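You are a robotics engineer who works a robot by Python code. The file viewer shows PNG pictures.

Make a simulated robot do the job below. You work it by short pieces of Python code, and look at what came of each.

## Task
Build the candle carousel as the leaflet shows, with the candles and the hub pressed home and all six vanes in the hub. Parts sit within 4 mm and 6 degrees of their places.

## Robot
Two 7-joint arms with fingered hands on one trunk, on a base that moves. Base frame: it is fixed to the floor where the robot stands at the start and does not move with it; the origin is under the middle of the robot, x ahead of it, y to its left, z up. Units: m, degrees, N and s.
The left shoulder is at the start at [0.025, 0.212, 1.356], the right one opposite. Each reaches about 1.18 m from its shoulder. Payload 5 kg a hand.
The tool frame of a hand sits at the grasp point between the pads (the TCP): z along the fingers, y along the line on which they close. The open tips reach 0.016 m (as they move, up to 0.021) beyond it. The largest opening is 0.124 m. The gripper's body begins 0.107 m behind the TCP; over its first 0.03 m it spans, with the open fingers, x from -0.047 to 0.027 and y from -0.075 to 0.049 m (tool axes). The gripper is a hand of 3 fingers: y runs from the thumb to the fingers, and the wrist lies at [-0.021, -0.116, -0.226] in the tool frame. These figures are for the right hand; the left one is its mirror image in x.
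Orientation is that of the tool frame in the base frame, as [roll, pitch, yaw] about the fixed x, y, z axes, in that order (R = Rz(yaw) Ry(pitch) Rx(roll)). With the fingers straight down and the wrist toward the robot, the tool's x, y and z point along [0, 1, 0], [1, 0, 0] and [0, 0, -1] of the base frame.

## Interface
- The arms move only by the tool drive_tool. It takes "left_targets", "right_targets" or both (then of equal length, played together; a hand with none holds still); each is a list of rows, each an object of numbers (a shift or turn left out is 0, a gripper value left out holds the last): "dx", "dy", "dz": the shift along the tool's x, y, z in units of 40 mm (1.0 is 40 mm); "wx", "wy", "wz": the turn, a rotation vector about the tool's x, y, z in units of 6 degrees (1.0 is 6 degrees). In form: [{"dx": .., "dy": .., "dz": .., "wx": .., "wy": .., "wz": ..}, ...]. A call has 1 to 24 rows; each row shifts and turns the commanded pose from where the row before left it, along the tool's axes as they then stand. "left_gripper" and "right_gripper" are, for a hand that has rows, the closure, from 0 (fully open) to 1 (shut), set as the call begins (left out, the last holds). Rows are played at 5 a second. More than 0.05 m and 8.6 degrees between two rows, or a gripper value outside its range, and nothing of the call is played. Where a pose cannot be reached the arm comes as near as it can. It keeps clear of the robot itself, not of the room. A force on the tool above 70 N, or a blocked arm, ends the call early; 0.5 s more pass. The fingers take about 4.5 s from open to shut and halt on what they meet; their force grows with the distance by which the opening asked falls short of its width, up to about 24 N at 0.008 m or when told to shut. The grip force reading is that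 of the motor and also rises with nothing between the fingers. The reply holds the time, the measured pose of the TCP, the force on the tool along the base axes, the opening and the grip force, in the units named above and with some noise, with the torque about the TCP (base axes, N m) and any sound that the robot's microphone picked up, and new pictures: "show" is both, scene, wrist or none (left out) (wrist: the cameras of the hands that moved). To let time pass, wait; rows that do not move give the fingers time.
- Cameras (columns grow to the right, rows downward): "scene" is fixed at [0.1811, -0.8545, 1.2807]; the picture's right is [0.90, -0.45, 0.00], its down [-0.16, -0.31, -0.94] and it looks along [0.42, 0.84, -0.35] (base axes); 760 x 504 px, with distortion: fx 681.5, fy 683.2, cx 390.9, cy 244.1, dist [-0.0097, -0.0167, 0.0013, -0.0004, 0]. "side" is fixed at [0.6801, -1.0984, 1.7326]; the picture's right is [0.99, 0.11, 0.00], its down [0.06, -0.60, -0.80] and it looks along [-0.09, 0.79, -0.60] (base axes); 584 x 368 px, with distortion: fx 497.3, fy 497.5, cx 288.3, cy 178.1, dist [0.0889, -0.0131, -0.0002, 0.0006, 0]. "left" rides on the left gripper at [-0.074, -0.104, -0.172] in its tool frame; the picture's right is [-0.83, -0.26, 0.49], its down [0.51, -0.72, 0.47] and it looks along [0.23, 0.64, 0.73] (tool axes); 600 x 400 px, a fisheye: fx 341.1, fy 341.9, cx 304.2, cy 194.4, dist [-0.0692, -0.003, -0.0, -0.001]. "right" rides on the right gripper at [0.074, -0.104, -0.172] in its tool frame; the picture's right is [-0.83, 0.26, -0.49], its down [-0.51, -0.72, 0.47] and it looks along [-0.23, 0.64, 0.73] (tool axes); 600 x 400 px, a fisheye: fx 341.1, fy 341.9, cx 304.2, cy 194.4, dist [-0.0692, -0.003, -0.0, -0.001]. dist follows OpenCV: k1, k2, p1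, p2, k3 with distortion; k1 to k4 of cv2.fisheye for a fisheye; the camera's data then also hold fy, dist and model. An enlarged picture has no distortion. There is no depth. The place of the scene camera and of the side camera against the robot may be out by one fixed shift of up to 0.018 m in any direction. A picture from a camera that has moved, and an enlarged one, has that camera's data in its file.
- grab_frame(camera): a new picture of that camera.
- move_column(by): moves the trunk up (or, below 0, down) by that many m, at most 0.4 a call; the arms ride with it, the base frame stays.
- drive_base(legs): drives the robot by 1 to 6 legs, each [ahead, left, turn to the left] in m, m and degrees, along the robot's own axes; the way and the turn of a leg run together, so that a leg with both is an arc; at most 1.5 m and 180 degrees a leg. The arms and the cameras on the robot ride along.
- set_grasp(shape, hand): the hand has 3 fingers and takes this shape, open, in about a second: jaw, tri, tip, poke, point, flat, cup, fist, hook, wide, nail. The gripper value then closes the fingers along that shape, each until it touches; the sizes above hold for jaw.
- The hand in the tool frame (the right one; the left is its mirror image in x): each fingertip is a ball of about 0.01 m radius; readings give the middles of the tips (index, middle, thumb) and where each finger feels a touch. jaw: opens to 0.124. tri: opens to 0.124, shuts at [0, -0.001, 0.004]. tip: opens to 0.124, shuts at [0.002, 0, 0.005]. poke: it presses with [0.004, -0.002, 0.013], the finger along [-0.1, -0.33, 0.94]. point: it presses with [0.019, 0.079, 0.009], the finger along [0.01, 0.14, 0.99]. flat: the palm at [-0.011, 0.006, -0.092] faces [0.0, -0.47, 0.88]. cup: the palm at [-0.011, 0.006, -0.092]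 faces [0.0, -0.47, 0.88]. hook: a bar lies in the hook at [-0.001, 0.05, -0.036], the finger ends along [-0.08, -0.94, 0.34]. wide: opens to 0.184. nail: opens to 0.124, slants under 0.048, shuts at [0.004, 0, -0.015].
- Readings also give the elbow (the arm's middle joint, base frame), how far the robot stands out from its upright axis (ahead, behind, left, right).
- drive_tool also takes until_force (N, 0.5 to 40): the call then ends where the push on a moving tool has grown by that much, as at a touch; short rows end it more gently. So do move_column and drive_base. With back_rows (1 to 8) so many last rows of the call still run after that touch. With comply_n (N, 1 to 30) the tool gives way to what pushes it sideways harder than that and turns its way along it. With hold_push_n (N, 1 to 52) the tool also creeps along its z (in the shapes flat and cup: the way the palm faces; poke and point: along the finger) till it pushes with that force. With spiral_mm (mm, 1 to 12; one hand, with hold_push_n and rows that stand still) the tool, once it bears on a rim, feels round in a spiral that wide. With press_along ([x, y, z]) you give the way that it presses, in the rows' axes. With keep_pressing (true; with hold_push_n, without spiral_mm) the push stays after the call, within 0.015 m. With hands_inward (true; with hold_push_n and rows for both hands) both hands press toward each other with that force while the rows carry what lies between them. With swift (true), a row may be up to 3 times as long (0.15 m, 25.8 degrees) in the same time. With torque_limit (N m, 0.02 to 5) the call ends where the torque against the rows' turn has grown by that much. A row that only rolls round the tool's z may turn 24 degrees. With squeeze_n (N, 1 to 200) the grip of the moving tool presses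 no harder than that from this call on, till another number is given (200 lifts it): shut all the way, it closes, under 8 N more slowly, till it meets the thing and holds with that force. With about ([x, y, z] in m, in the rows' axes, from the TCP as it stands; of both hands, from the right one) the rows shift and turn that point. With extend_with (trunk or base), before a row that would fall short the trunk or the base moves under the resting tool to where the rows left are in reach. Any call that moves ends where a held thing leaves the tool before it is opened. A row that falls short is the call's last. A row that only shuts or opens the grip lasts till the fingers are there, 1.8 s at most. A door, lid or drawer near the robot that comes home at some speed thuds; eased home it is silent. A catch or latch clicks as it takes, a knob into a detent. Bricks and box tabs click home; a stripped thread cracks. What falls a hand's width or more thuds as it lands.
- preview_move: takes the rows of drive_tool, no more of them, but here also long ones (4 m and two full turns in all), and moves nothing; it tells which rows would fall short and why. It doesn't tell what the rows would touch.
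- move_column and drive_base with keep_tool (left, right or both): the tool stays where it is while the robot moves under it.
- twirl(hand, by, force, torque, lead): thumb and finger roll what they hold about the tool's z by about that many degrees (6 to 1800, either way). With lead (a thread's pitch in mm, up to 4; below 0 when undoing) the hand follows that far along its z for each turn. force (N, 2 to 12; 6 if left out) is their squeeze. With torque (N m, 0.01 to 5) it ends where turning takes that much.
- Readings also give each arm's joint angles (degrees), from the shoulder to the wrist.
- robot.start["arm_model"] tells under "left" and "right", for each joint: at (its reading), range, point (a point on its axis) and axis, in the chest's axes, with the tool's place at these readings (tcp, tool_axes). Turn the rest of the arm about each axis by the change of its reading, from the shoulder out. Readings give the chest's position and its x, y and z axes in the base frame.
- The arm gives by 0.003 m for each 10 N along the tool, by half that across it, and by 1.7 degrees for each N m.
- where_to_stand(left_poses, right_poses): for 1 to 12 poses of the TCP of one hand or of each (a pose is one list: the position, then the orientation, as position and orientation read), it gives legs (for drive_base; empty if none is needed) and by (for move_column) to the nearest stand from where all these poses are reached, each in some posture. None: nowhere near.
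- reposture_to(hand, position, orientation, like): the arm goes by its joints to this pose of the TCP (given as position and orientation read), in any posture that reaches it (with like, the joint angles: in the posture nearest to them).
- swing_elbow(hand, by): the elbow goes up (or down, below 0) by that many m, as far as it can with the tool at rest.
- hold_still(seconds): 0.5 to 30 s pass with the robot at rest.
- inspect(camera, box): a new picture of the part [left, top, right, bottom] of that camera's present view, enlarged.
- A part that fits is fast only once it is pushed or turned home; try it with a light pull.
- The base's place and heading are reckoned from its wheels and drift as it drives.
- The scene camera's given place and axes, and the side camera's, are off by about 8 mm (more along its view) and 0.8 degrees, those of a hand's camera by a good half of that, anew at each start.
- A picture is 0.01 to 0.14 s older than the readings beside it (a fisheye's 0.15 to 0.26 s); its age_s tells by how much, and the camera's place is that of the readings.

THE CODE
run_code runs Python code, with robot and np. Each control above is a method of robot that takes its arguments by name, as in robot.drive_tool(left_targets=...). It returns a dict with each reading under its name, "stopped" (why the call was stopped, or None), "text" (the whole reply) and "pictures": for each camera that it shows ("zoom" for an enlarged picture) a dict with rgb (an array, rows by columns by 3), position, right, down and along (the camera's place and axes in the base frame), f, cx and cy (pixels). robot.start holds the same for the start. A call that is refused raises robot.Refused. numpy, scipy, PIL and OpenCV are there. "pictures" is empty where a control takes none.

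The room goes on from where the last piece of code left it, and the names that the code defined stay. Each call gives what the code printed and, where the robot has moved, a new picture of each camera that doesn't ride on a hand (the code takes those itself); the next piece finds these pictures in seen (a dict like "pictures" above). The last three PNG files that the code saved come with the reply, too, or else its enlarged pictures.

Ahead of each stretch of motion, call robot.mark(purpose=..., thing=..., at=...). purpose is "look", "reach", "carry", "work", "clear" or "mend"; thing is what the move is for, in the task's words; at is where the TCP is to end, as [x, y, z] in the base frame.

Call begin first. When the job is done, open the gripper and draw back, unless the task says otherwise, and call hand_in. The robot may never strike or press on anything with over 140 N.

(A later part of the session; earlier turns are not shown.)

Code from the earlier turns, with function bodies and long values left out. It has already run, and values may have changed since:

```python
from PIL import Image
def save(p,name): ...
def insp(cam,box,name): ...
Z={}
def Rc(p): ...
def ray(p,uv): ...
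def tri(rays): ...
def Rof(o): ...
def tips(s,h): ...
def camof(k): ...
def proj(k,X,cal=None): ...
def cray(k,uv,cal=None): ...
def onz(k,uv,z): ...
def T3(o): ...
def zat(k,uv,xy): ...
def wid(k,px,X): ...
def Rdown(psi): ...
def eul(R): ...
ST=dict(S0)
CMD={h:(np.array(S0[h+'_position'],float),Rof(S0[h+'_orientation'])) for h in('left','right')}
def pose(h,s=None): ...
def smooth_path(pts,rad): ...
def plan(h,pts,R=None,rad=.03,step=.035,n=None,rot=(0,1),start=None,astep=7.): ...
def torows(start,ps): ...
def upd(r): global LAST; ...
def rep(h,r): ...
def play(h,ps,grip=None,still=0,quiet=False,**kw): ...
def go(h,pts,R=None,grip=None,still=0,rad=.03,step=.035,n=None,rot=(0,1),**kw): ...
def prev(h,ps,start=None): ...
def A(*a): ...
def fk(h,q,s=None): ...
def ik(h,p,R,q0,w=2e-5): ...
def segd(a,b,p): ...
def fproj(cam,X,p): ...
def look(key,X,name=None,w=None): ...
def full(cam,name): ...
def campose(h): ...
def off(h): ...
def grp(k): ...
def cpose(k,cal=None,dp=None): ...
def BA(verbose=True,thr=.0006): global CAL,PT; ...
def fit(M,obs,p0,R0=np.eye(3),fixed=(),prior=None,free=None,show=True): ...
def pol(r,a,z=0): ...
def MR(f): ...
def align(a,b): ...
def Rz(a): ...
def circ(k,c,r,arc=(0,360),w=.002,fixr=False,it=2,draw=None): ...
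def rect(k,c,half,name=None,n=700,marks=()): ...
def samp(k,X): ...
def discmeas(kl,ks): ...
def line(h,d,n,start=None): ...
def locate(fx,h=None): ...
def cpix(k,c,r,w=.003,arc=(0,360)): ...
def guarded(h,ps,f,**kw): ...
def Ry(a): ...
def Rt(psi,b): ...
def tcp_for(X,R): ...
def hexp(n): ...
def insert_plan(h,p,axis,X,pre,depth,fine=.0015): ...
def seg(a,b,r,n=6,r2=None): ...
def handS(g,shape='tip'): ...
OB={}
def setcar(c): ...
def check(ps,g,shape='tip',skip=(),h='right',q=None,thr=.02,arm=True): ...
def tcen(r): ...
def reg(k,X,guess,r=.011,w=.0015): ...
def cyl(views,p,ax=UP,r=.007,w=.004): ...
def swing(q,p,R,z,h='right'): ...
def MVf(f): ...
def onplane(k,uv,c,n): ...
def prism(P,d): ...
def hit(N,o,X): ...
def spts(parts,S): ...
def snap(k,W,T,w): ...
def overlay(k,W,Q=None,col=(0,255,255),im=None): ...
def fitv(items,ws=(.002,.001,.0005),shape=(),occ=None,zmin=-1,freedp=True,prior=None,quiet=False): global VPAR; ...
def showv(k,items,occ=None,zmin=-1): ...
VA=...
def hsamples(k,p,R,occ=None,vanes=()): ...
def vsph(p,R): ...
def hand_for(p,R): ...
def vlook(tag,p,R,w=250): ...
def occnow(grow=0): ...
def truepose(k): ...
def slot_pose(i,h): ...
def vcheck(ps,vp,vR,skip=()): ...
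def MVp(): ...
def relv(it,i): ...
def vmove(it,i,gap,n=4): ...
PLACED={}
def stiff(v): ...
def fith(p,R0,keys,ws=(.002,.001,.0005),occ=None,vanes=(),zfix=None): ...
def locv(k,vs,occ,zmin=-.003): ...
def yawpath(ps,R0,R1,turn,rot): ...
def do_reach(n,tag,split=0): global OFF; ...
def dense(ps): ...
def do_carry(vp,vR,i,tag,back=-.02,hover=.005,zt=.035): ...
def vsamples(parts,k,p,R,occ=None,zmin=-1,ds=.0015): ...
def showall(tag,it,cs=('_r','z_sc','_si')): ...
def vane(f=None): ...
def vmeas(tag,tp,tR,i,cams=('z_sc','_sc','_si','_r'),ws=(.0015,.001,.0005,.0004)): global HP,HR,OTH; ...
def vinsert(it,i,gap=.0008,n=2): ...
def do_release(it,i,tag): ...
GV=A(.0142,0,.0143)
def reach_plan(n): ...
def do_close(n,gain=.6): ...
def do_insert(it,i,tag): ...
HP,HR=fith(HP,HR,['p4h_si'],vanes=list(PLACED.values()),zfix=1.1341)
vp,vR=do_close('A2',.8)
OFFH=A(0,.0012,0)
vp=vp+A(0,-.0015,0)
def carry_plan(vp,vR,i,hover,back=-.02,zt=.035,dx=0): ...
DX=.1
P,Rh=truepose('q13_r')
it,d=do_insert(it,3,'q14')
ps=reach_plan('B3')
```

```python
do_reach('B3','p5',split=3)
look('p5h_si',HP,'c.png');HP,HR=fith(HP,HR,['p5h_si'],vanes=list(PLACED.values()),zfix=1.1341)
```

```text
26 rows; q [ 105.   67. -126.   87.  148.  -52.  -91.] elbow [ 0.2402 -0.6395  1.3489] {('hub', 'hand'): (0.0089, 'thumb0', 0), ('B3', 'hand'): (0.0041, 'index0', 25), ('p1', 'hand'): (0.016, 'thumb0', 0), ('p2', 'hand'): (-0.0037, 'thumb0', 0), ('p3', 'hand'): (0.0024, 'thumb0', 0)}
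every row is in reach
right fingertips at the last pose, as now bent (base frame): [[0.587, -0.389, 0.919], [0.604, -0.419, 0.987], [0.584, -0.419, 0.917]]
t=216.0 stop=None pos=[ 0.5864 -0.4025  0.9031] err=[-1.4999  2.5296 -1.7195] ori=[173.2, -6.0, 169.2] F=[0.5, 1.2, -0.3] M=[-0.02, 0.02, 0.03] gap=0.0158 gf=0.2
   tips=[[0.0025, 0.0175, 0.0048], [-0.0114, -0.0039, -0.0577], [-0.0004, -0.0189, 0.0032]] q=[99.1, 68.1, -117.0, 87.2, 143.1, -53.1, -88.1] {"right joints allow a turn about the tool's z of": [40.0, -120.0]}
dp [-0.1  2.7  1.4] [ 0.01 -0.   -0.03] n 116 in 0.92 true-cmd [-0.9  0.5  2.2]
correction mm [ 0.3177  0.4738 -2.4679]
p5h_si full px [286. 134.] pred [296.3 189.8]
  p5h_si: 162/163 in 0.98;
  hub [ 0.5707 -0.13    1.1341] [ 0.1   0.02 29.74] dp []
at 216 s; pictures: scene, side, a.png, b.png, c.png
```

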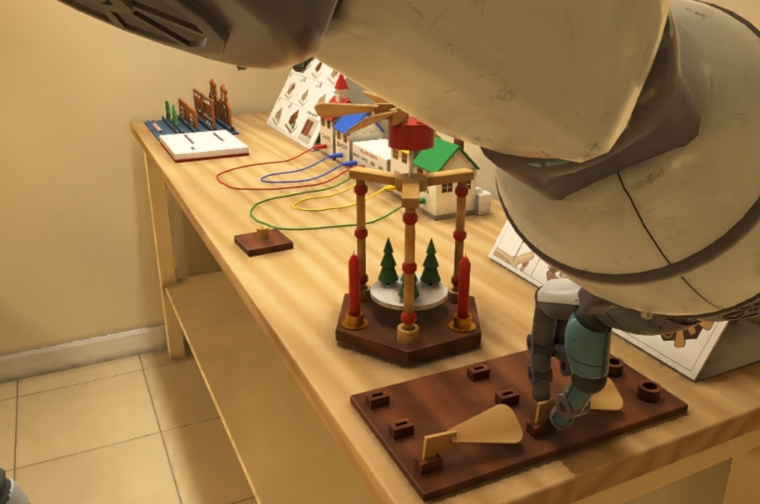

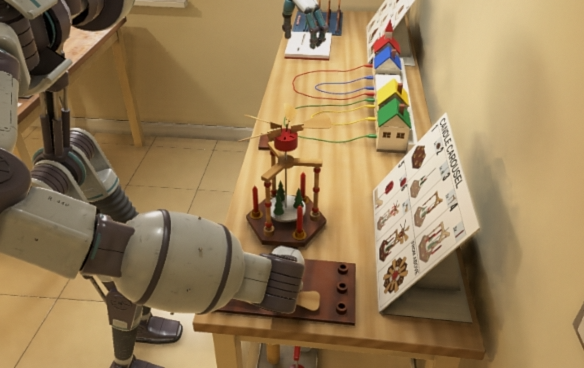

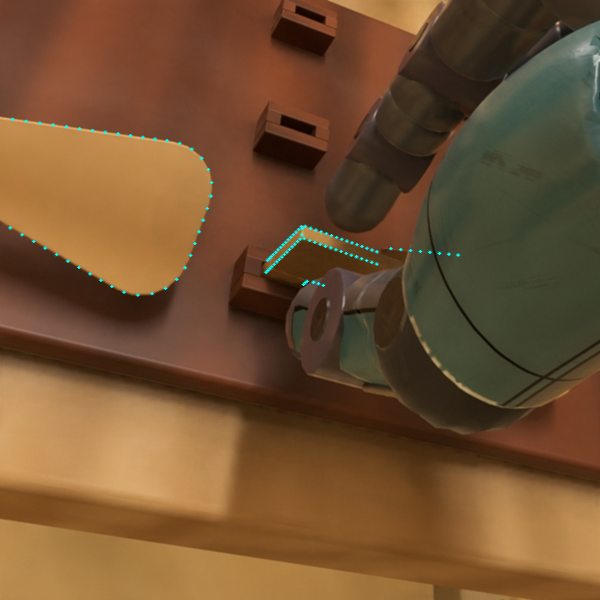

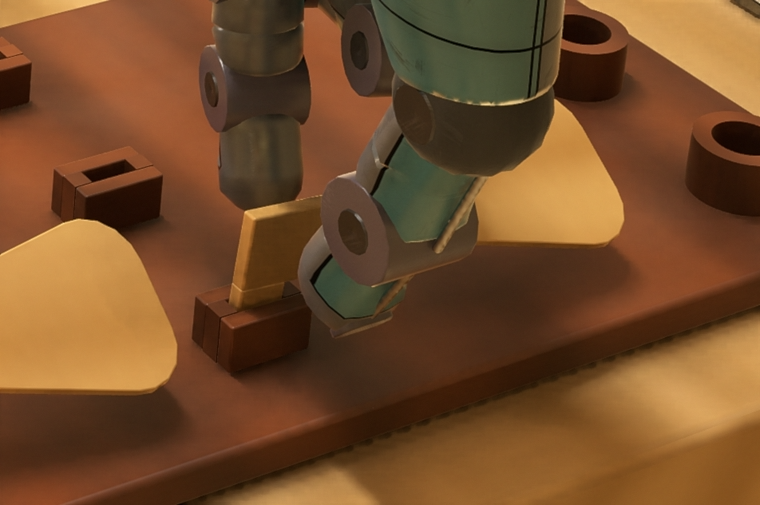

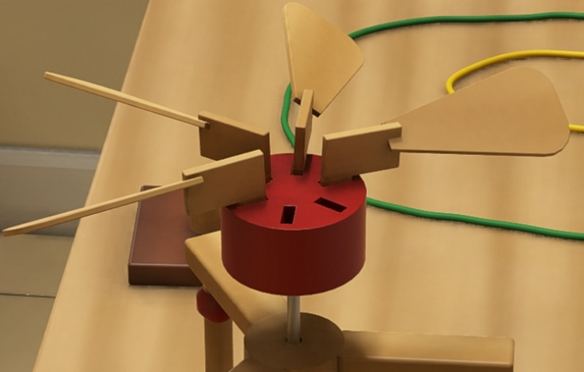

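```python
r=robot.hold_still(seconds=.5);upd(r);rep('right',r)
vlook('p5b',*VA['B3'][:2],260); oc=occnow(0); OFF=locv('p5b_r',VA.values(),oc)
g,Rg=hand_for(*VA['B3'][:2]); print('correction mm',(g-OFF-CMD['right'][0])*1000,proj('p5b_sc',CMD['right'][0]+OFF+CMD['right'][1]@np.array(ST['right_fingertips'][0])))
def do_close(n,gain=.6):
    g,Rg=hand_for(*VA[n][:2]); p=CMD['right'][0]; r=go('right',[p+gain*(g-OFF-p)],n=1,grip=1,still=3,squeeze_n=10)
    if r['right_grip_force']<8: r=play('right',[],grip=1,still=2)
    assert r['right_touch'][0] and r['right_touch'][2]
    OB.pop(n); v=VA.pop(n); tag='g'+n; vlook(tag,*v[:2],260); oc=occnow(0)
    u=fitv([[v[0].copy(),v[1].copy(),[tag+'_sc',tag+'_si']]],occ=oc,zmin=-.003,freedp=False,ws=(.003,.002,.001,.0005),prior=lambda p,R:stiff((p-v[0])/A(.0001,.0002,.0001)))[0]
    o=locv(tag+'_r',list(VA.values())+[u],oc); OFF[:]=o; pin=CMD['right'][0]+o+CMD['right'][1]@tcen(r)
    print('pinch on vane mm',u[1].T@(pin-u[0])*1000)
    Image.fromarray(showv(tag+'_r',[u],oc,-.003)).save('a.png');Image.fromarray(showv(tag+'_sc',[u],oc,-.003)).save('b.png')
    return u[0]+u[1]@GV-v[1]@GV,v[1]
vp,vR=do_close('B3',.7)
```

```text
t=216.5 stop=None pos=[ 0.5864 -0.4024  0.9032] err=[-1.4999  2.6296 -1.6195] ori=[173.2, -6.0, 169.2] F=[0.1, 0.2, -0.7] M=[0.0, -0.01, -0.01] gap=0.0158 gf=0.0
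   tips=[[0.0025, 0.0175, 0.0048], [-0.0114, -0.0039, -0.0577], [-0.0004, -0.0189, 0.0032]] q=[99.1, 68.2, -117.0, 87.2, 143.0, -53.1, -88.1] {'left_mean force': [0.01, 0.14, 0.52], 'right_mean force': [-0.3, -0.16, -0.16]}
dp [-0.3  2.3 -0.5] [ 0.02 -0.01 -0.05] n 128 in 0.87 true-cmd [-1.1  0.2  0.4]
correction mm [ 0.5007  0.7778 -0.6953] [263.4252 174.4906]
t=218.2 stop=None pos=[ 0.5871 -0.4043  0.9049] err=[-1.1504  0.1851  0.5673] ori=[173.2, -6.0, 169.2] F=[0.7, 0.6, 2.1] M=[0.0, -0.05, -0.02] gap=0.0 gf=10.4
   tips=[[0.0047, 0.005, 0.0051], [-0.0112, -0.0042, -0.0659], [-0.0005, -0.0128, 0.0036]] q=[99.1, 68.1, -117.0, 87.3, 143.0, -53.0, -88.0] {'left_mean force': [-0.1, -0.03, 0.02], 'right_mean force': [0.98, 0.94, 1.08], 'right_touch': [[0.0029, -0.0032, 0.0049], None, [0.0023, -0.005, 0.0043]], "right joints allow a turn about the tool's z of": [40.0, -120.0]}
  gB3_sc: 70/72 in 0.87;  gB3_si: 35/37 in 1.00;
  vane [ 0.5697 -0.4045  0.8877] [ 6.46  4.07 -0.16]
  dp []
dp [-0.   2.8  0.4] [0.01 0.   0.01] n 95 in 0.74 true-cmd [-0.2  1.5  2.1]
pinch on vane mm [13.6399  0.3336 15.0818]
at 218 s; pictures: scene, side, a.png, b.png
```

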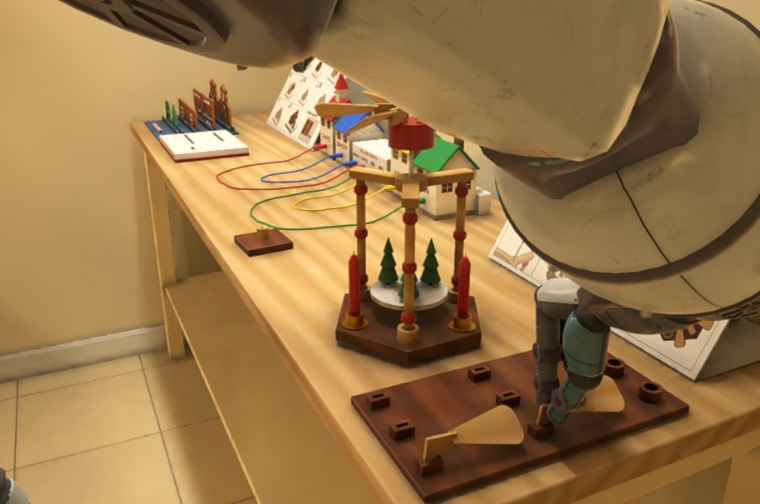

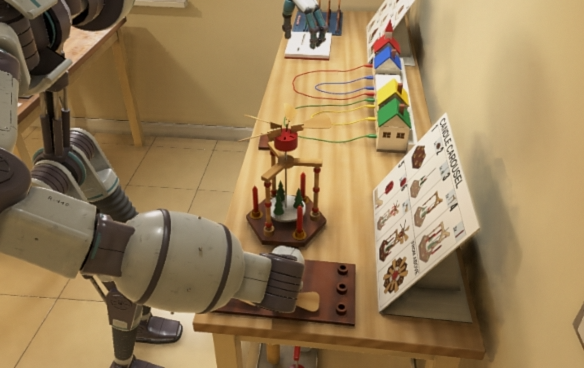

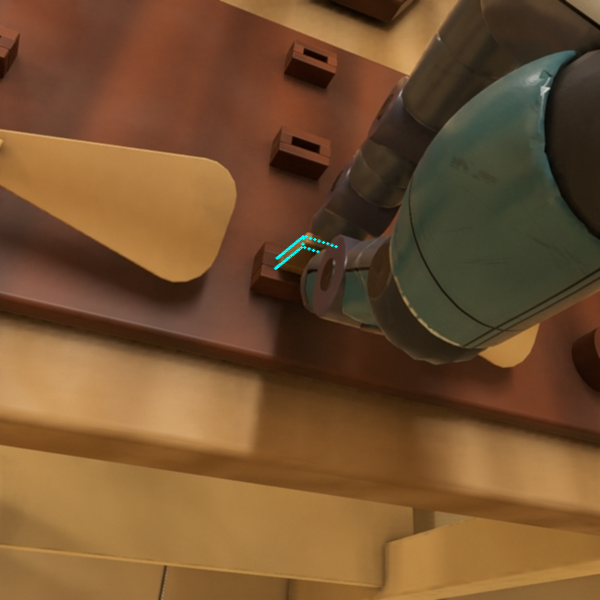

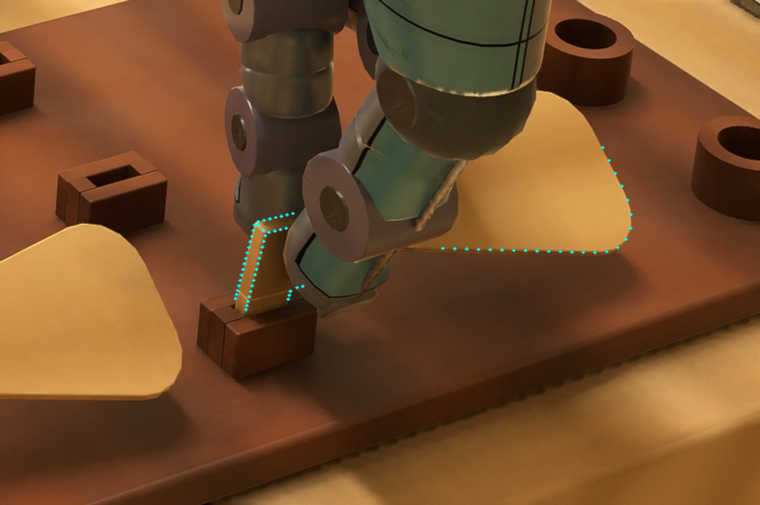

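```python
print(VA, list(OB.keys()), OFF, OFFH, DX, vp, eul(vR))
```

```text
{'A3': [array([ 0.4453, -0.4003,  0.8875]), array([[ 0.9966,  0.0141,  0.0812],
       [-0.0132,  0.9998, -0.0116],
       [-0.0813,  0.0105,  0.9966]]), ['v2_sc', 'vA3_sc', 'vA3_si']]} ['car', 'canSE', 'leaf', 'canW', 'canN', 'hub', 'A3', 'p1', 'p2', 'p0', 'p3'] [-0.0002  0.0015  0.0021] [0.     0.0012 0.    ] 0.1 [ 0.5695 -0.4058  0.8878] [ 0.5023  4.778  -0.6135]
at 218 s; pictures: none, as the robot has not moved
```

```python
vlook('w1',*VA['A3'][:2])
oc=occnow(0)
OTH=[]
u=fitv([[VA['A3'][0].copy(),VA['A3'][1].copy(),['w1_sc','w1_si']]],zmin=-.003,freedp=False,ws=(.003,.002,.001,.0005),occ=oc)
Image.fromarray(showv('w1_sc',u,oc,-.003)).save('a.png');Image.fromarray(showv('w1_si',u,oc,-.003)).save('b.png')
```

```text
  w1_sc: 136/136 in 0.98;  w1_si: 30/93 in 0.63;
  vane [ 0.4452 -0.402   0.8871] [ 0.51  4.5  -0.85]
  dp []
at 218 s; pictures: a.png, b.png
```

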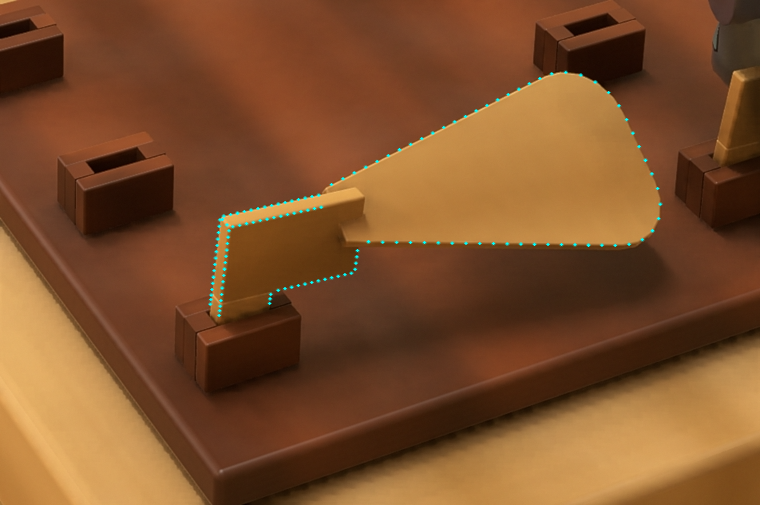

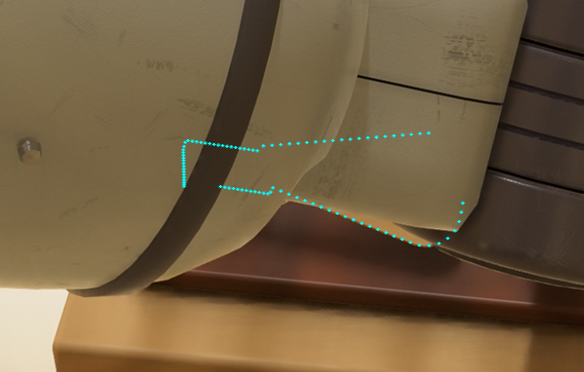

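```python
v=VA['A3']
u=fitv([[v[0].copy(),v[1].copy(),['w1_sc']]],zmin=-.003,freedp=False,ws=(.003,.002,.001,.0005),occ=oc,prior=lambda p,R:stiff((p[2:]-.8875)/.00005))
VA['A3']=u[0];OB['A3']=vsph(*u[0][:2])
vlook('w2',vp,vR,260)
u=fitv([[vp.copy(),vR.copy(),['w2_sc']]],zmin=-.003,freedp=False,ws=(.004,.003,.002,.001,.0005),occ=oc,prior=lambda p,R:stiff((p[2:]-.8878)/.0002))
print(CMD['right'][0],eul(CMD['right'][1]))
Image.fromarray(showv('w2_sc',u,oc,-.003)).save('a.png');save(Z['w2_r'],'b.png')
for DX in (0,.03,.06):
    ps,tp,tR=carry_plan(vp,vR,4,.006,0,.035)
    print(DX,len(ps),ps[-1][0],eul(ps[-1][1]))
    check(dense(ps),.004,thr=.025,arm=False);c=vcheck(dense(ps)[:-8],vp,vR);rr=prev('right',ps[:24])
```

```text
w1_sc: 136/136 in 0.98;
  vane [ 0.4449 -0.4025  0.8875] [ 0.5   4.57 -0.74]
  dp []
  w2_sc: 73/75 in 0.82;
  vane [ 0.5692 -0.4052  0.8878] [ 5.15  4.06 -0.02]
  dp []
[ 0.5883 -0.4045  0.9043] [173.2716  -6.0568 169.2564]
0 20 [ 0.5738 -0.1598  1.1758] [172.9266  -1.2649  79.6528]
80 rows; q [  99.   68. -117.   87.  143.  -53.  -88.] elbow [ 0.2302 -0.6441  1.331 ] {('p3', 'hand'): (0.0141, 'thumb0', 79)}
vane clearance {'A3': (0.0212, 6), 'p3': (0.0165, 71), 'hub': (0.027, 71), 'p2': (0.0263, 71), 'p0': (0.0257, 71)}
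every row is in reach
right fingertips at the last pose, as now bent (base frame): [[0.58, -0.155, 1.171], [0.559, -0.17, 1.24], [0.561, -0.156, 1.17]]
0.03 20 [ 0.5738 -0.1598  1.1758] [172.9266  -1.2649  79.6528]
80 rows; q [  99.   68. -117.   87.  143.  -53.  -88.] elbow [ 0.2302 -0.6441  1.331 ] {('p3', 'hand'): (0.0141, 'thumb0', 79)}
vane clearance {'A3': (0.0212, 6), 'p3': (0.0168, 71), 'hub': (0.0271, 71), 'p2': (0.0265, 71), 'p0': (0.0258, 71)}
every row is in reach
right fingertips at the last pose, as now bent (base frame): [[0.58, -0.154, 1.171], [0.559, -0.169, 1.24], [0.561, -0.156, 1.17]]
0.06 20 [ 0.5738 -0.1598  1.1758] [172.9266  -1.2649  79.6528]
80 rows; q [  99.   68. -117.   87.  143.  -53.  -88.] elbow [ 0.2302 -0.6441  1.331 ] {('p3', 'hand'): (0.0141, 'thumb0', 79)}
vane clearance {'A3': (0.0212, 6), 'p3': (0.0172, 71), 'hub': (0.0275, 71), 'p2': (0.0268, 71), 'p0': (0.0259, 71)}
every row is in reach
right fingertips at the last pose, as now bent (base frame): [[0.58, -0.154, 1.171], [0.559, -0.169, 1.24], [0.561, -0.156, 1.17]]
at 218 s; pictures: scene, side, a.png, b.png
```

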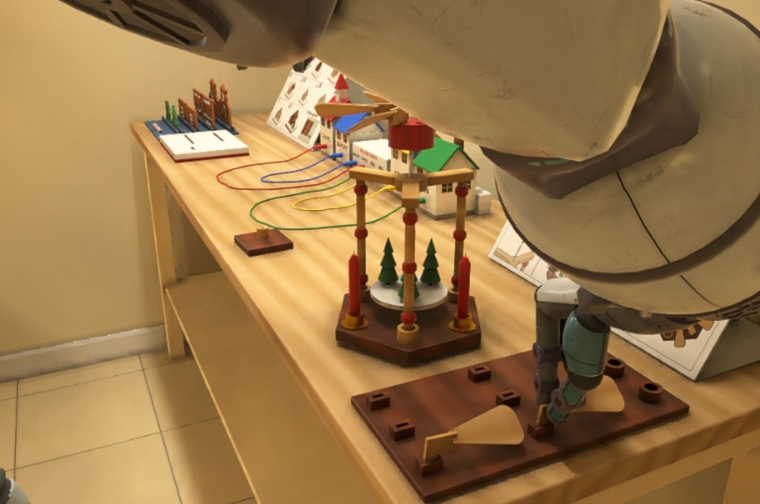

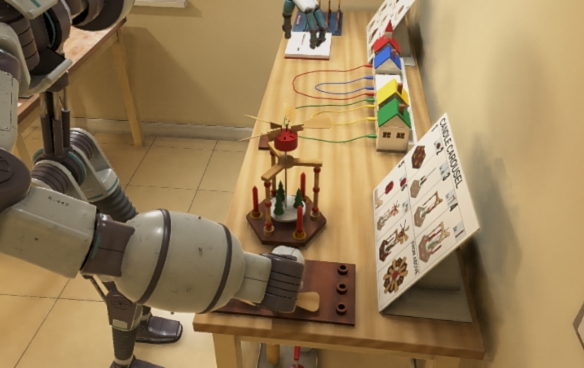

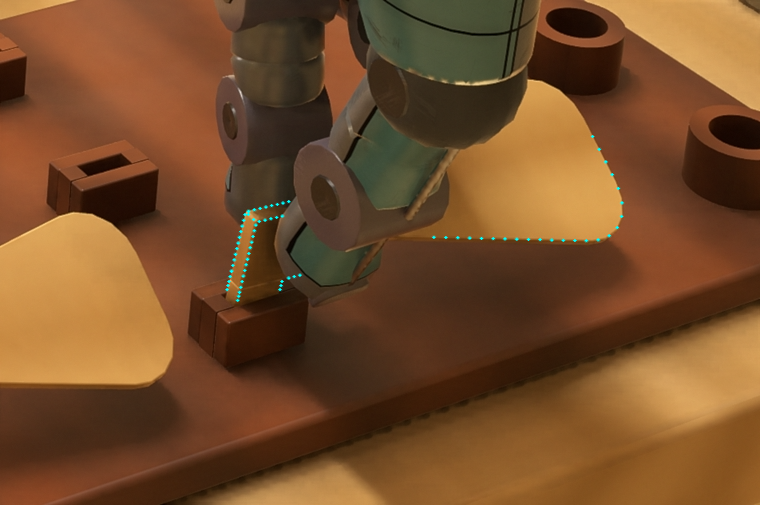

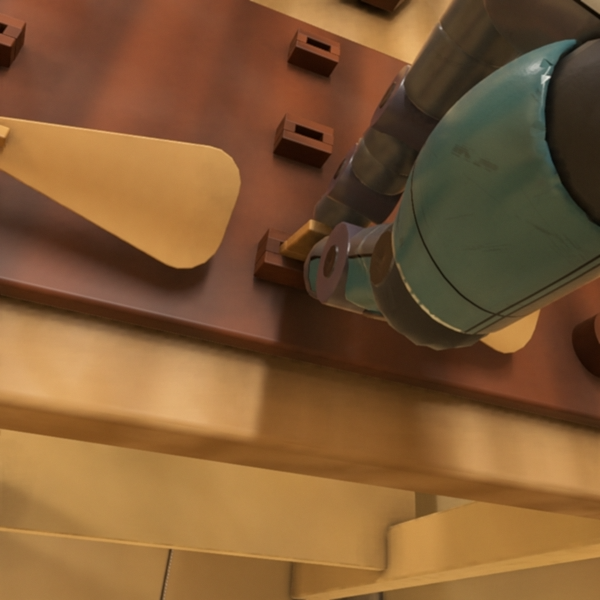

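```python
DX=0;OFF=A(-.0008,.0005,.0008)
it,d=do_carry(vp,vR,4,'q16',back=0,hover=.006)
```

```text
80 rows; q [  99.   68. -117.   87.  143.  -53.  -88.] elbow [ 0.2302 -0.6441  1.331 ] {('hub', 'hand'): (0.0239, 'thumb0', 79), ('p2', 'hand'): (0.0247, 'thumb0', 79), ('p3', 'hand'): (0.0125, 'thumb0', 79)}
vane clearance {'A3': (0.0212, 6), 'p3': (0.0148, 71), 'hub': (0.0257, 71), 'p1': (0.0292, 71), 'p2': (0.0248, 71), 'p0': (0.0252, 71)}
every row is in reach
right fingertips at the last pose, as now bent (base frame): [[0.579, -0.154, 1.17], [0.558, -0.169, 1.239], [0.56, -0.156, 1.169]]
t=223.2 stop=None pos=[ 0.5733 -0.1591  1.1749] err=[0.5108 0.2188 0.4667] ori=[172.9, -1.3, 79.7] F=[-0.6, -0.9, 0.0] M=[0.02, -0.05, 0.0] gap=0.0 gf=10.1
   tips=[[0.0039, 0.0054, 0.0055], [-0.0131, -0.0036, -0.0712], [0.0001, -0.0131, 0.0029]] q=[125.2, 53.8, -111.9, 136.6, 52.4, -80.4, 99.0] {'left_mean force': [-0.33, 0.2, 0.15], 'right_mean force': [-0.23, 0.06, -0.26], 'right_touch': [[0.0031, -0.0019, 0.0056], None, [0.0013, -0.0061, 0.0035]], "right joints allow a turn about the tool's z of": [80.0, -260.0]}
  q16z_sc: 94/94 in 0.96;  q16_si: 102/102 in 0.98;  q16_r: 102/103 in 0.87;
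  hub [ 0.5707 -0.1303  1.1342] [-0.14  0.18 29.96] dp [array([ 0.4, -0.3,  1.3])]
  q16z_sc: 116/121 in 0.79;  q16_sc: 135/139 in 0.71;  q16_si: 63/66 in 0.95;  q16_r: 79/79 in 0.90;
  vane [ 0.5695 -0.1425  1.1568] [  4.43   0.43 -88.96]
  dp []
tab tip vs slot (radial, tangential, up) mm [0.39 0.12 7.08] roll pitch yaw [4.43 0.43 1.08]
at 223 s; pictures: scene, side, a.png, b.png, c.png
```

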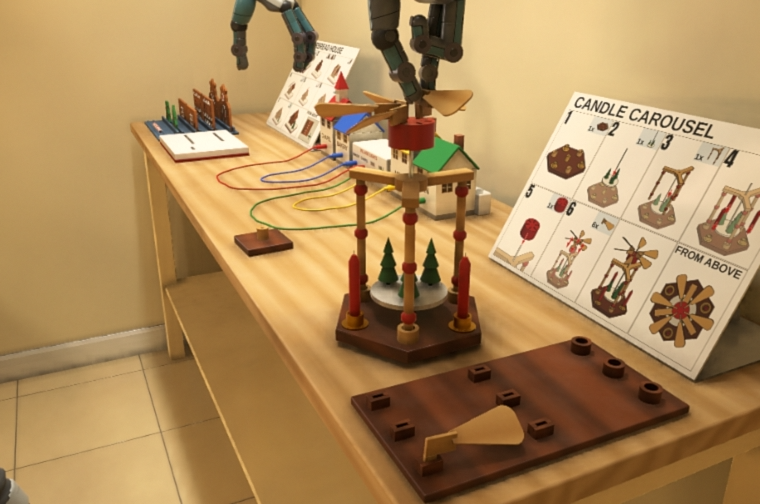

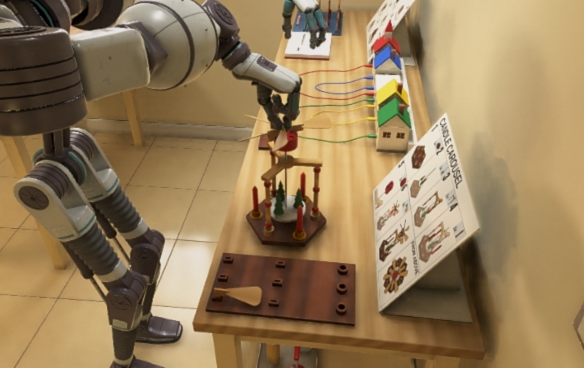

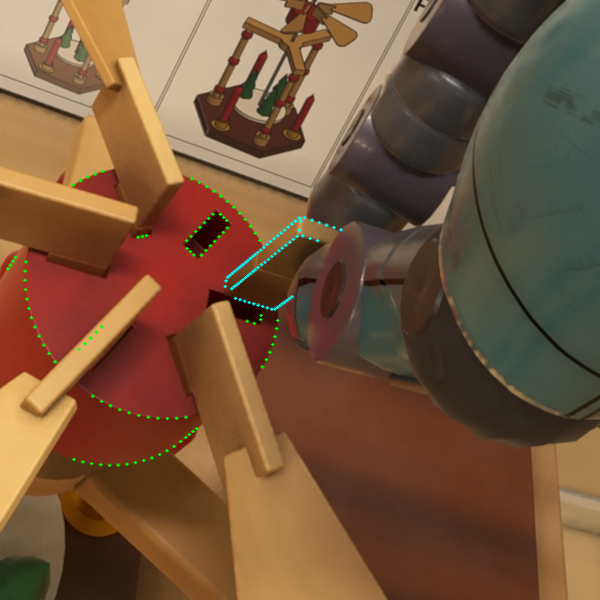

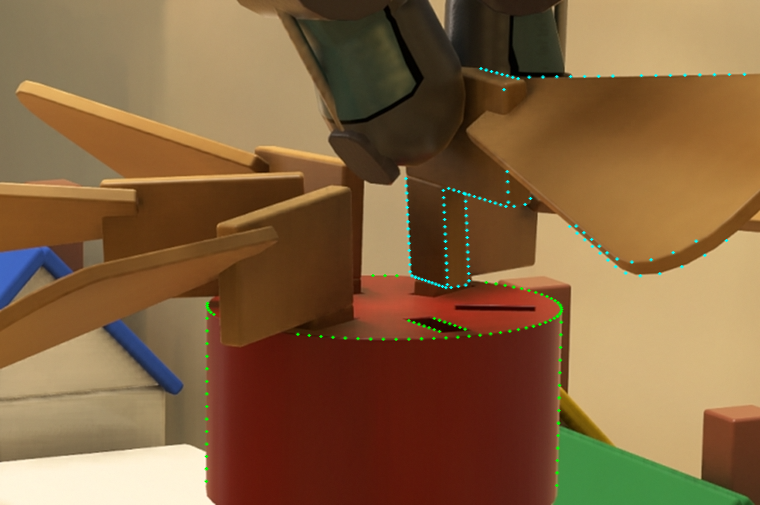

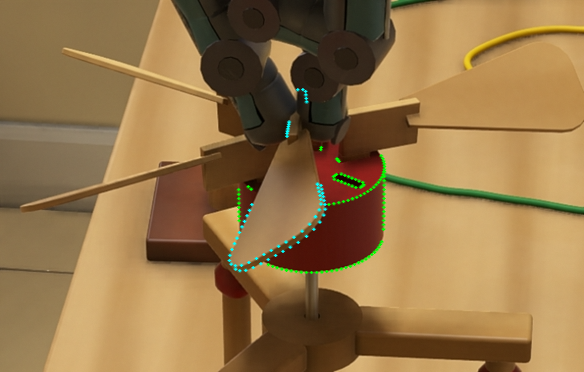

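```python
it,d=vmeas('q16x',it[0][0],it[0][1],4,ws=(.0015,.001,.0007,.0005,.0004))
ps,tp,tR=vmove(it,4,.0018,2)
ps2=ps+line('right',A(0,0,-.017),4,ps[-1])
check(dense(ps2),.004,thr=.025,arm=False);rr=prev('right',ps2)
print(ps[-1][0]-CMD['right'][0])
```

```text
q16xz_sc: 94/94 in 0.96;  q16x_si: 103/103 in 0.97;  q16x_r: 100/101 in 0.87;
  hub [ 0.5707 -0.1304  1.1342] [-0.17  0.18 29.99] dp [array([ 0.4, -0.3,  1.4])]
  q16xz_sc: 115/121 in 0.72;  q16x_sc: 138/139 in 0.73;  q16x_si: 63/66 in 0.95;  q16x_r: 79/79 in 0.91;
  vane [ 0.5695 -0.1425  1.1568] [  4.41   0.43 -88.97]
  dp []
tab tip vs slot (radial, tangential, up) mm [0.38 0.11 7.07] roll pitch yaw [4.41 0.43 1.04]
24 rows; q [ 125.   54. -112.  137.   52.  -80.   99.] elbow [ 0.3124 -0.5791  1.4682] {('hub', 'hand'): (0.0027, 'thumb0', 23), ('p2', 'hand'): (0.0171, 'thumb0', 23), ('p0', 'hand'): (0.022, 'index0', 23), ('p3', 'hand'): (0.0015, 'thumb0', 23)}
every row is in reach
right fingertips at the last pose, as now bent (base frame): [[0.58, -0.155, 1.147], [0.566, -0.168, 1.223], [0.561, -0.155, 1.148]]
[ 0.0022  0.0006 -0.0054]
at 223 s; pictures: scene, side, a.png, b.png, c.png
```

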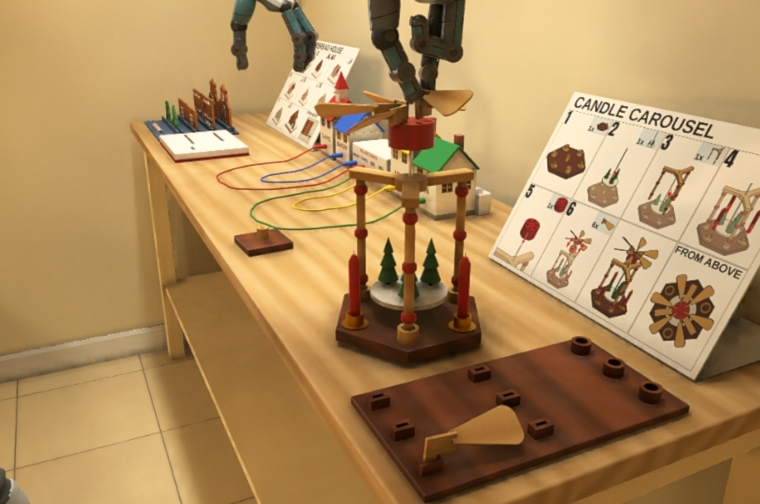

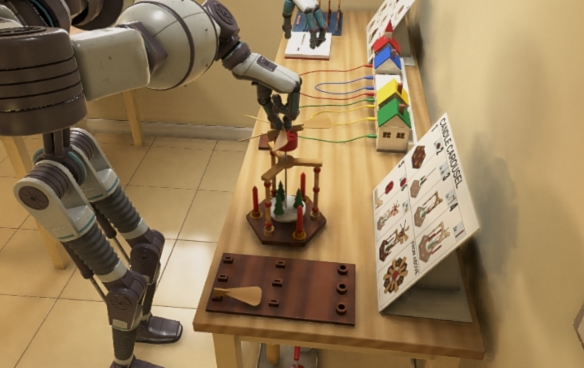

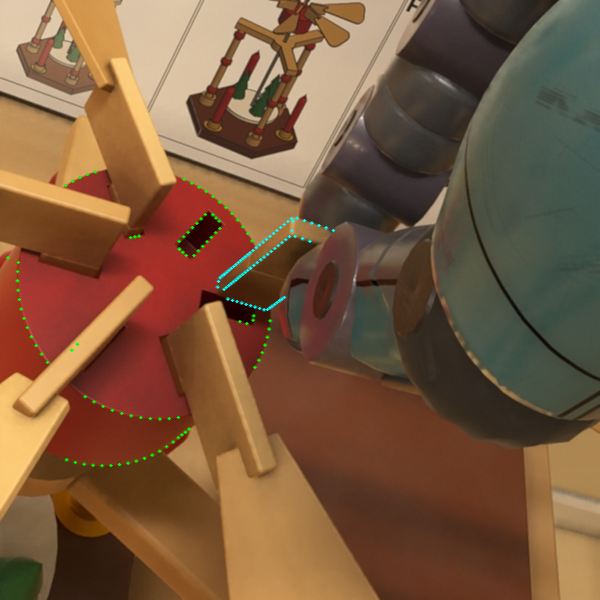

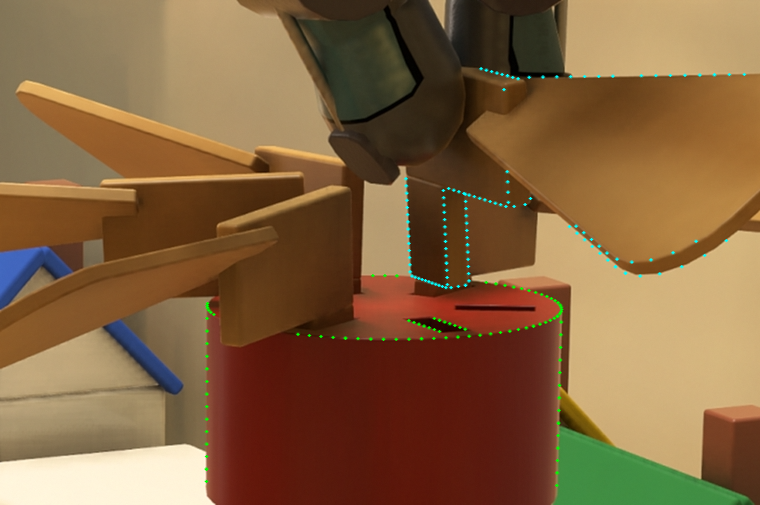

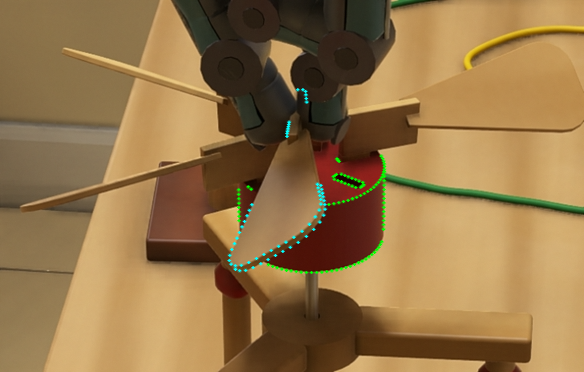

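```python
it,d=do_insert(it,4,'q17')
```

```text
t=224.4 stop=None pos=[ 0.5753 -0.1575  1.1699] err=[0.2707 1.2258 0.8863] ori=[177.3, 0.0, 78.6] F=[0.5, 0.3, 0.3] M=[0.0, -0.02, -0.02] gap=0.0 gf=10.1
   tips=[[0.0039, 0.0054, 0.0055], [-0.0131, -0.0036, -0.0712], [0.0001, -0.0131, 0.0029]] q=[126.0, 52.2, -112.0, 133.9, 58.1, -80.6, 97.2] {'left_mean force': [0.03, 0.02, 0.27], 'right_mean force': [-0.22, -0.1, -0.24], 'right_touch': [[0.0035, -0.0023, 0.0052], None, [0.0026, -0.005, 0.0043]], "right joints allow a turn about the tool's z of": [80.0, -250.0]}
  q17az_sc: 90/90 in 0.94;  q17a_si: 100/100 in 0.97;  q17a_r: 89/89 in 0.90;
  hub [ 0.5707 -0.1303  1.1342] [-0.16  0.2  30.18] dp [array([-0.7, -1.1,  0.1])]
  q17az_sc: 119/122 in 0.82;  q17a_sc: 135/139 in 0.83;  q17a_si: 67/71 in 0.87;  q17a_r: 73/73 in 0.84;
  vane [ 0.5704 -0.1422  1.1512] [ -0.25  -0.21 -90.07]
  dp []
tab tip vs slot (radial, tangential, up) mm [ 0.23 -0.39  1.49] roll pitch yaw [-0.25 -0.21 -0.24]
t=227.4 stop=stopped in row 13 (right hand): the force on the tool changed by as much as was asked; the commanded pose now lies on the row's line, as far along as the tool got pos=[ 0.5754 -0.1565  1.1541] err=[0.0811 2.0958 3.2967] ori=[177.0, -0.4, 78.6] F=[-0.2, -0.4, 0.5] M=[-0.03, -0.03, -0.02] gap=0.0 gf=10.4
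   tips=[[0.0039, 0.0054, 0.0055], [-0.0131, -0.0036, -0.0712], [0.0001, -0.0131, 0.0029]] q=[124.2, 52.4, -112.4, 134.1, 55.7, -80.0, 98.1] {'right_touch': [[0.0034, -0.0021, 0.0047], None, [0.0018, -0.0056, 0.0043]], "right joints allow a turn about the tool's z of": [80.0, -250.0], 'stopped in row 13 (right hand)': "the force on the tool changed by as much as was asked; the commanded pose now lies on the row's line, as far along as the tool got"}
travel z mm -15.8 cmd [ 0.5753 -0.1586  1.1532]
  q17bz_sc: 43/43 in 1.00;  q17b_si: 81/83 in 0.98;  q17b_r: 106/107 in 0.90;
  hub [ 0.5712 -0.1303  1.1342] [-0.07  0.28 30.18] dp [array([-0. , -1. ,  0.4])]
  q17bz_sc: 67/68 in 0.87;  q17b_sc: 87/87 in 0.75;  q17b_si: 97/100 in 0.89;  q17b_r: 33/33 in 0.94;
  vane [ 0.5714 -0.1423  1.136 ] [  0.07   0.16 -89.98]
  dp []
tab tip vs slot (radial, tangential, up) mm [  0.27   0.2  -13.81] roll pitch yaw [ 0.07  0.16 -0.15]
at 227 s; pictures: scene, side, a.png, b.png, c.png
```

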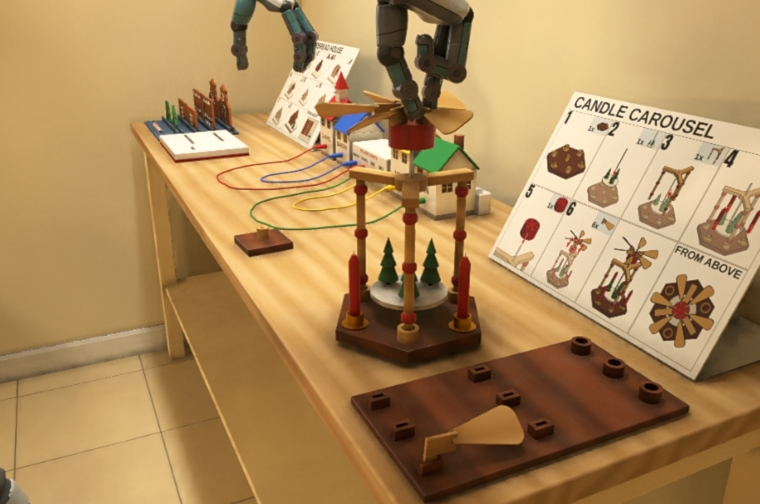

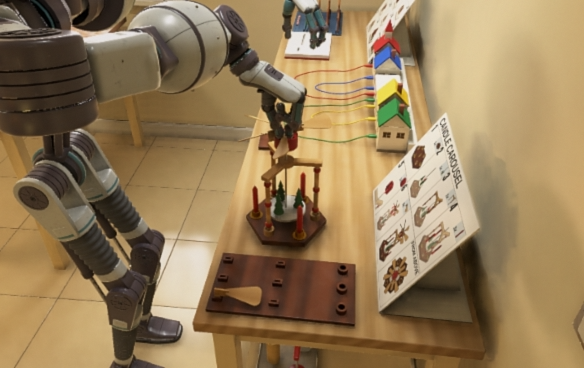

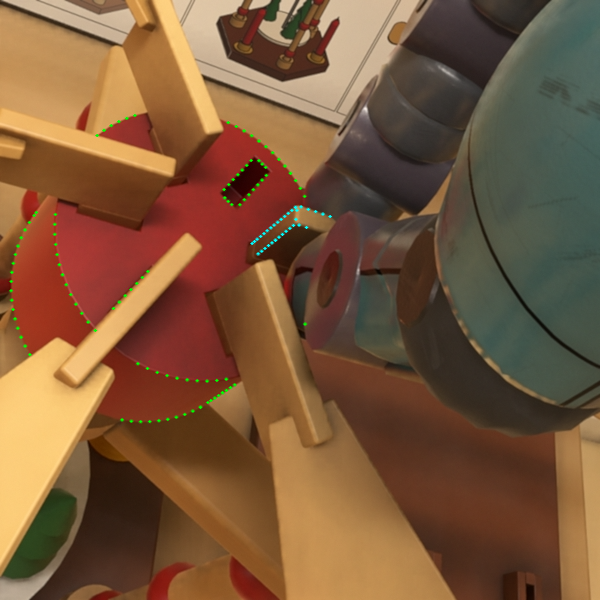

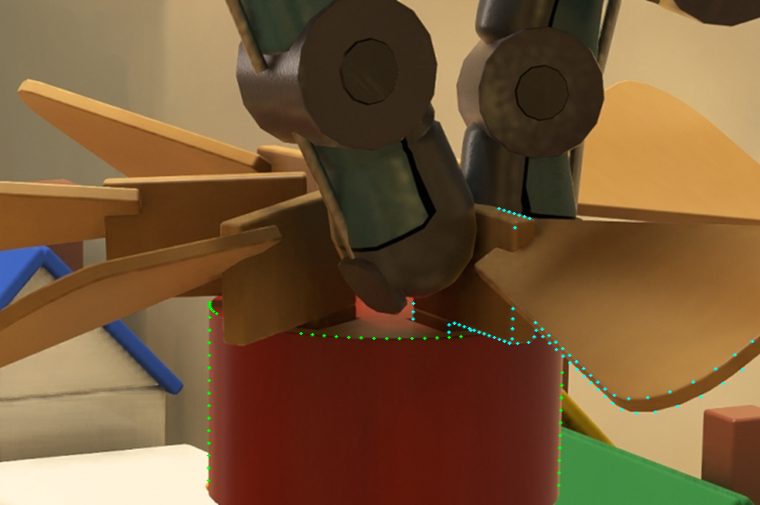

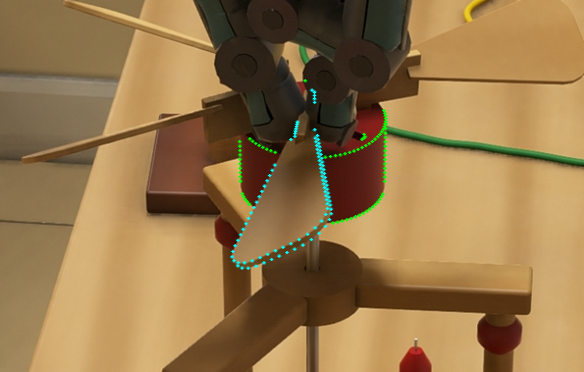

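```python
do_release(it,4,'q18')
OTH=[]
v=VA['A3'];vlook('w3',*v[:2])
u=fitv([[v[0].copy(),v[1].copy(),['w3_sc','w3_si']]],zmin=-.003,freedp=False,ws=(.003,.002,.001,.0005))
VA['A3']=u[0];OB['A3']=vsph(*u[0][:2])
```

```text
t=229.2 stop=None pos=[ 0.5753 -0.1565  1.154 ] err=[-0.0189  2.0958  0.7863] ori=[177.0, -0.4, 78.6] F=[-0.1, -0.3, 0.4] M=[-0.01, 0.01, 0.0] gap=0.013 gf=0.0
   tips=[[0.0028, 0.0148, 0.0058], [-0.0126, -0.0044, -0.0567], [0.0003, -0.0208, 0.0048]] q=[124.2, 52.4, -112.4, 134.1, 55.7, -80.0, 98.2] {'left_mean force': [0.04, 0.06, -0.04], 'right_mean force': [0.01, -0.07, 0.05], "right joints allow a turn about the tool's z of": [80.0, -250.0]}
  q18z_sc: 48/51 in 0.98;  q18_si: 62/65 in 0.95;  q18_r: 113/114 in 0.94;
  hub [ 0.5695 -0.1304  1.1342] [-0.25 -0.01 28.37] dp [array([ 0.7, -0.9,  0.5])]
  q18z_sc: 90/91 in 0.77;  q18_sc: 105/105 in 0.78;  q18_si: 99/101 in 0.86;  q18_r: 32/32 in 0.94;
  vane [ 0.569  -0.1426  1.1365] [  1.29   2.82 -91.8 ]
  dp []
tab tip vs slot (radial, tangential, up) mm [ -0.22   0.21 -13.52] roll pitch yaw [ 1.29  2.82 -0.17]
  w3_sc: 136/136 in 0.99;  w3_si: 102/102 in 0.96;
  vane [ 0.4448 -0.4026  0.8876] [ 0.46  4.65 -0.78]
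  dp []
at 229 s; pictures: scene, side, a.png, b.png, c.png
```

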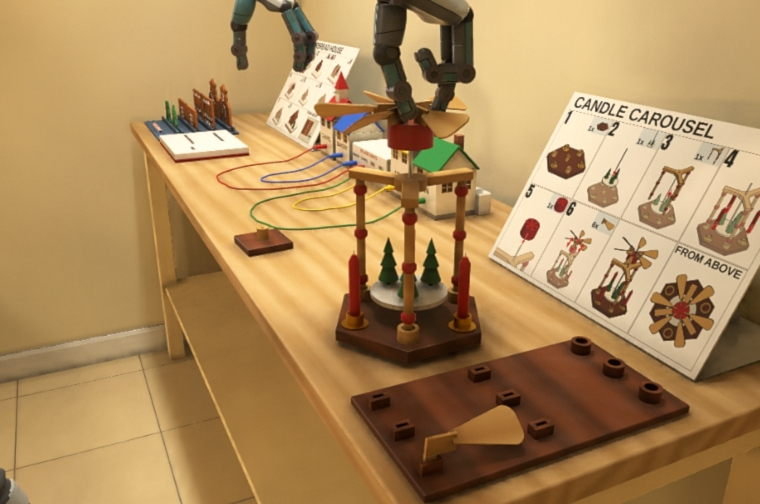

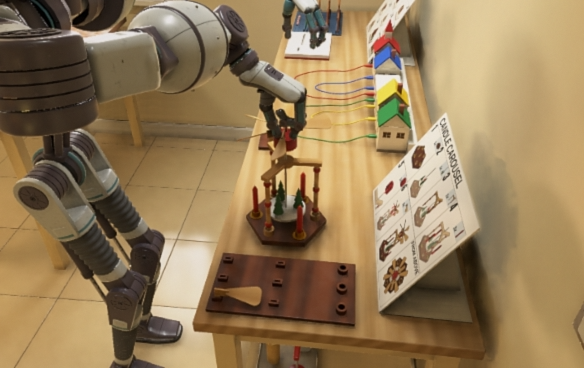

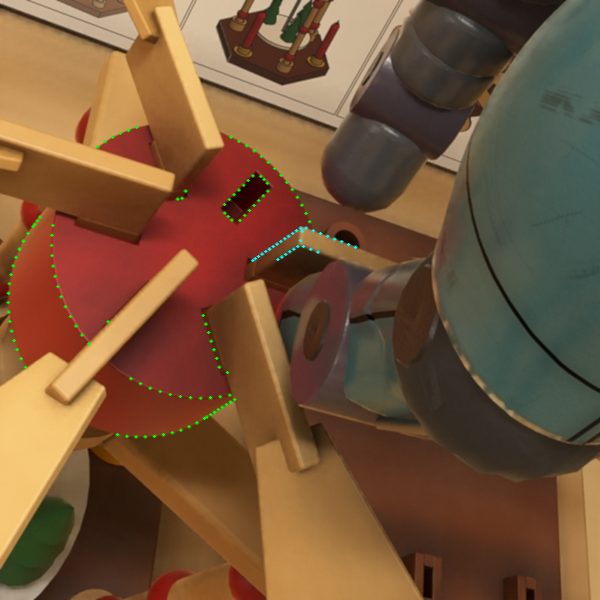

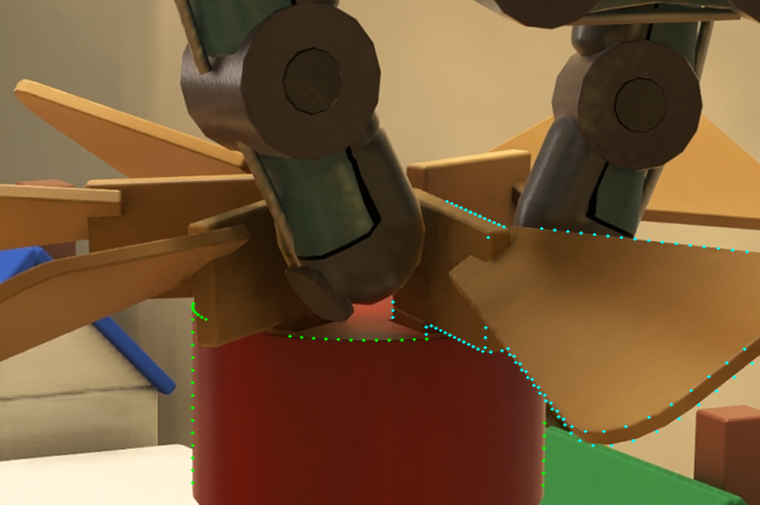

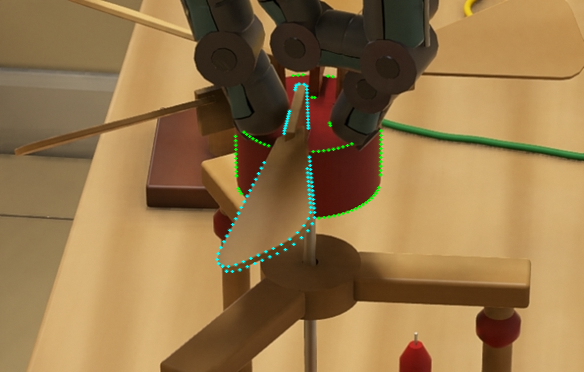

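```python
OFF=A(-.0006,.0007,0);OTH=[]
c0=CMD['right']
p1=(c0[0]+A(.003,-.002,.001),c0[1])
CMD['right']=p1
try: ps=[p1]+reach_plan('A3')
finally: CMD['right']=c0
print(len(ps))
for p,R in ps: print(p.round(4),eul(R).round(1))
check(dense(ps[3:]),.018,thr=.025); rr=prev('right',ps[:24])
```

```text
21
[ 0.5783 -0.1606  1.1542] [177.   -0.2  78.8]
[ 0.5783 -0.1606  1.1601] [177.   -0.2  78.8]
[ 0.5783 -0.1606  1.1777] [177.   -0.2  78.8]
[ 0.5774 -0.1626  1.2067] [176.9  -0.3  80.6]
[ 0.5642 -0.1905  1.2169] [176.7  -0.7  85.8]
[ 0.5493 -0.2222  1.2144] [176.4  -1.1  92.7]
[ 0.5343 -0.2539  1.2119] [176.1  -1.5  99.6]
[ 0.5193 -0.2856  1.2094] [175.8  -2.  106.6]
[ 0.5044 -0.3173  1.2069] [175.6  -2.4 113.5]
[ 0.4894 -0.349   1.2042] [175.3  -2.9 120.4]
[ 0.4753 -0.379   1.1933] [175.   -3.3 127.4]
[ 0.4657 -0.3994  1.1671] [174.7  -3.7 134.3]
[ 0.4628 -0.4054  1.1328] [174.4  -4.2 141.3]
[ 0.4628 -0.4055  1.0977] [174.1  -4.6 148.2]
[ 0.4628 -0.4055  1.0625] [173.9  -5.  155.2]
[ 0.4628 -0.4055  1.0274] [173.6  -5.5 162.1]
[ 0.4628 -0.4055  0.9922] [173.4  -5.8 167.3]
[ 0.4628 -0.4055  0.9571] [173.3  -5.9 169.1]
[ 0.4628 -0.4055  0.9278] [173.3  -5.9 169.1]
[ 0.4628 -0.4055  0.9102] [173.3  -5.9 169.1]
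[ 0.4628 -0.4055  0.9043] [173.3  -5.9 169.1]
72 rows; q [ 113.   81. -134.  105.  137.  -47.  -87.] elbow [ 0.1286 -0.6795  1.3522] {('hub', 'hand'): (0.0167, 'thumb0', 0), ('A3', 'hand'): (0.0042, 'index0', 71), ('p2', 'hand'): (0.0204, 'thumb0', 0), ('p3', 'hand'): (0.0054, 'thumb0', 0), ('p4', 'hand'): (0.002, 'thumb0', 0)}
every row is in reach
right fingertips at the last pose, as now bent (base frame): [[0.462, -0.388, 0.901], [0.478, -0.418, 0.959], [0.458, -0.424, 0.898]]
at 229 s; pictures: scene, side
```

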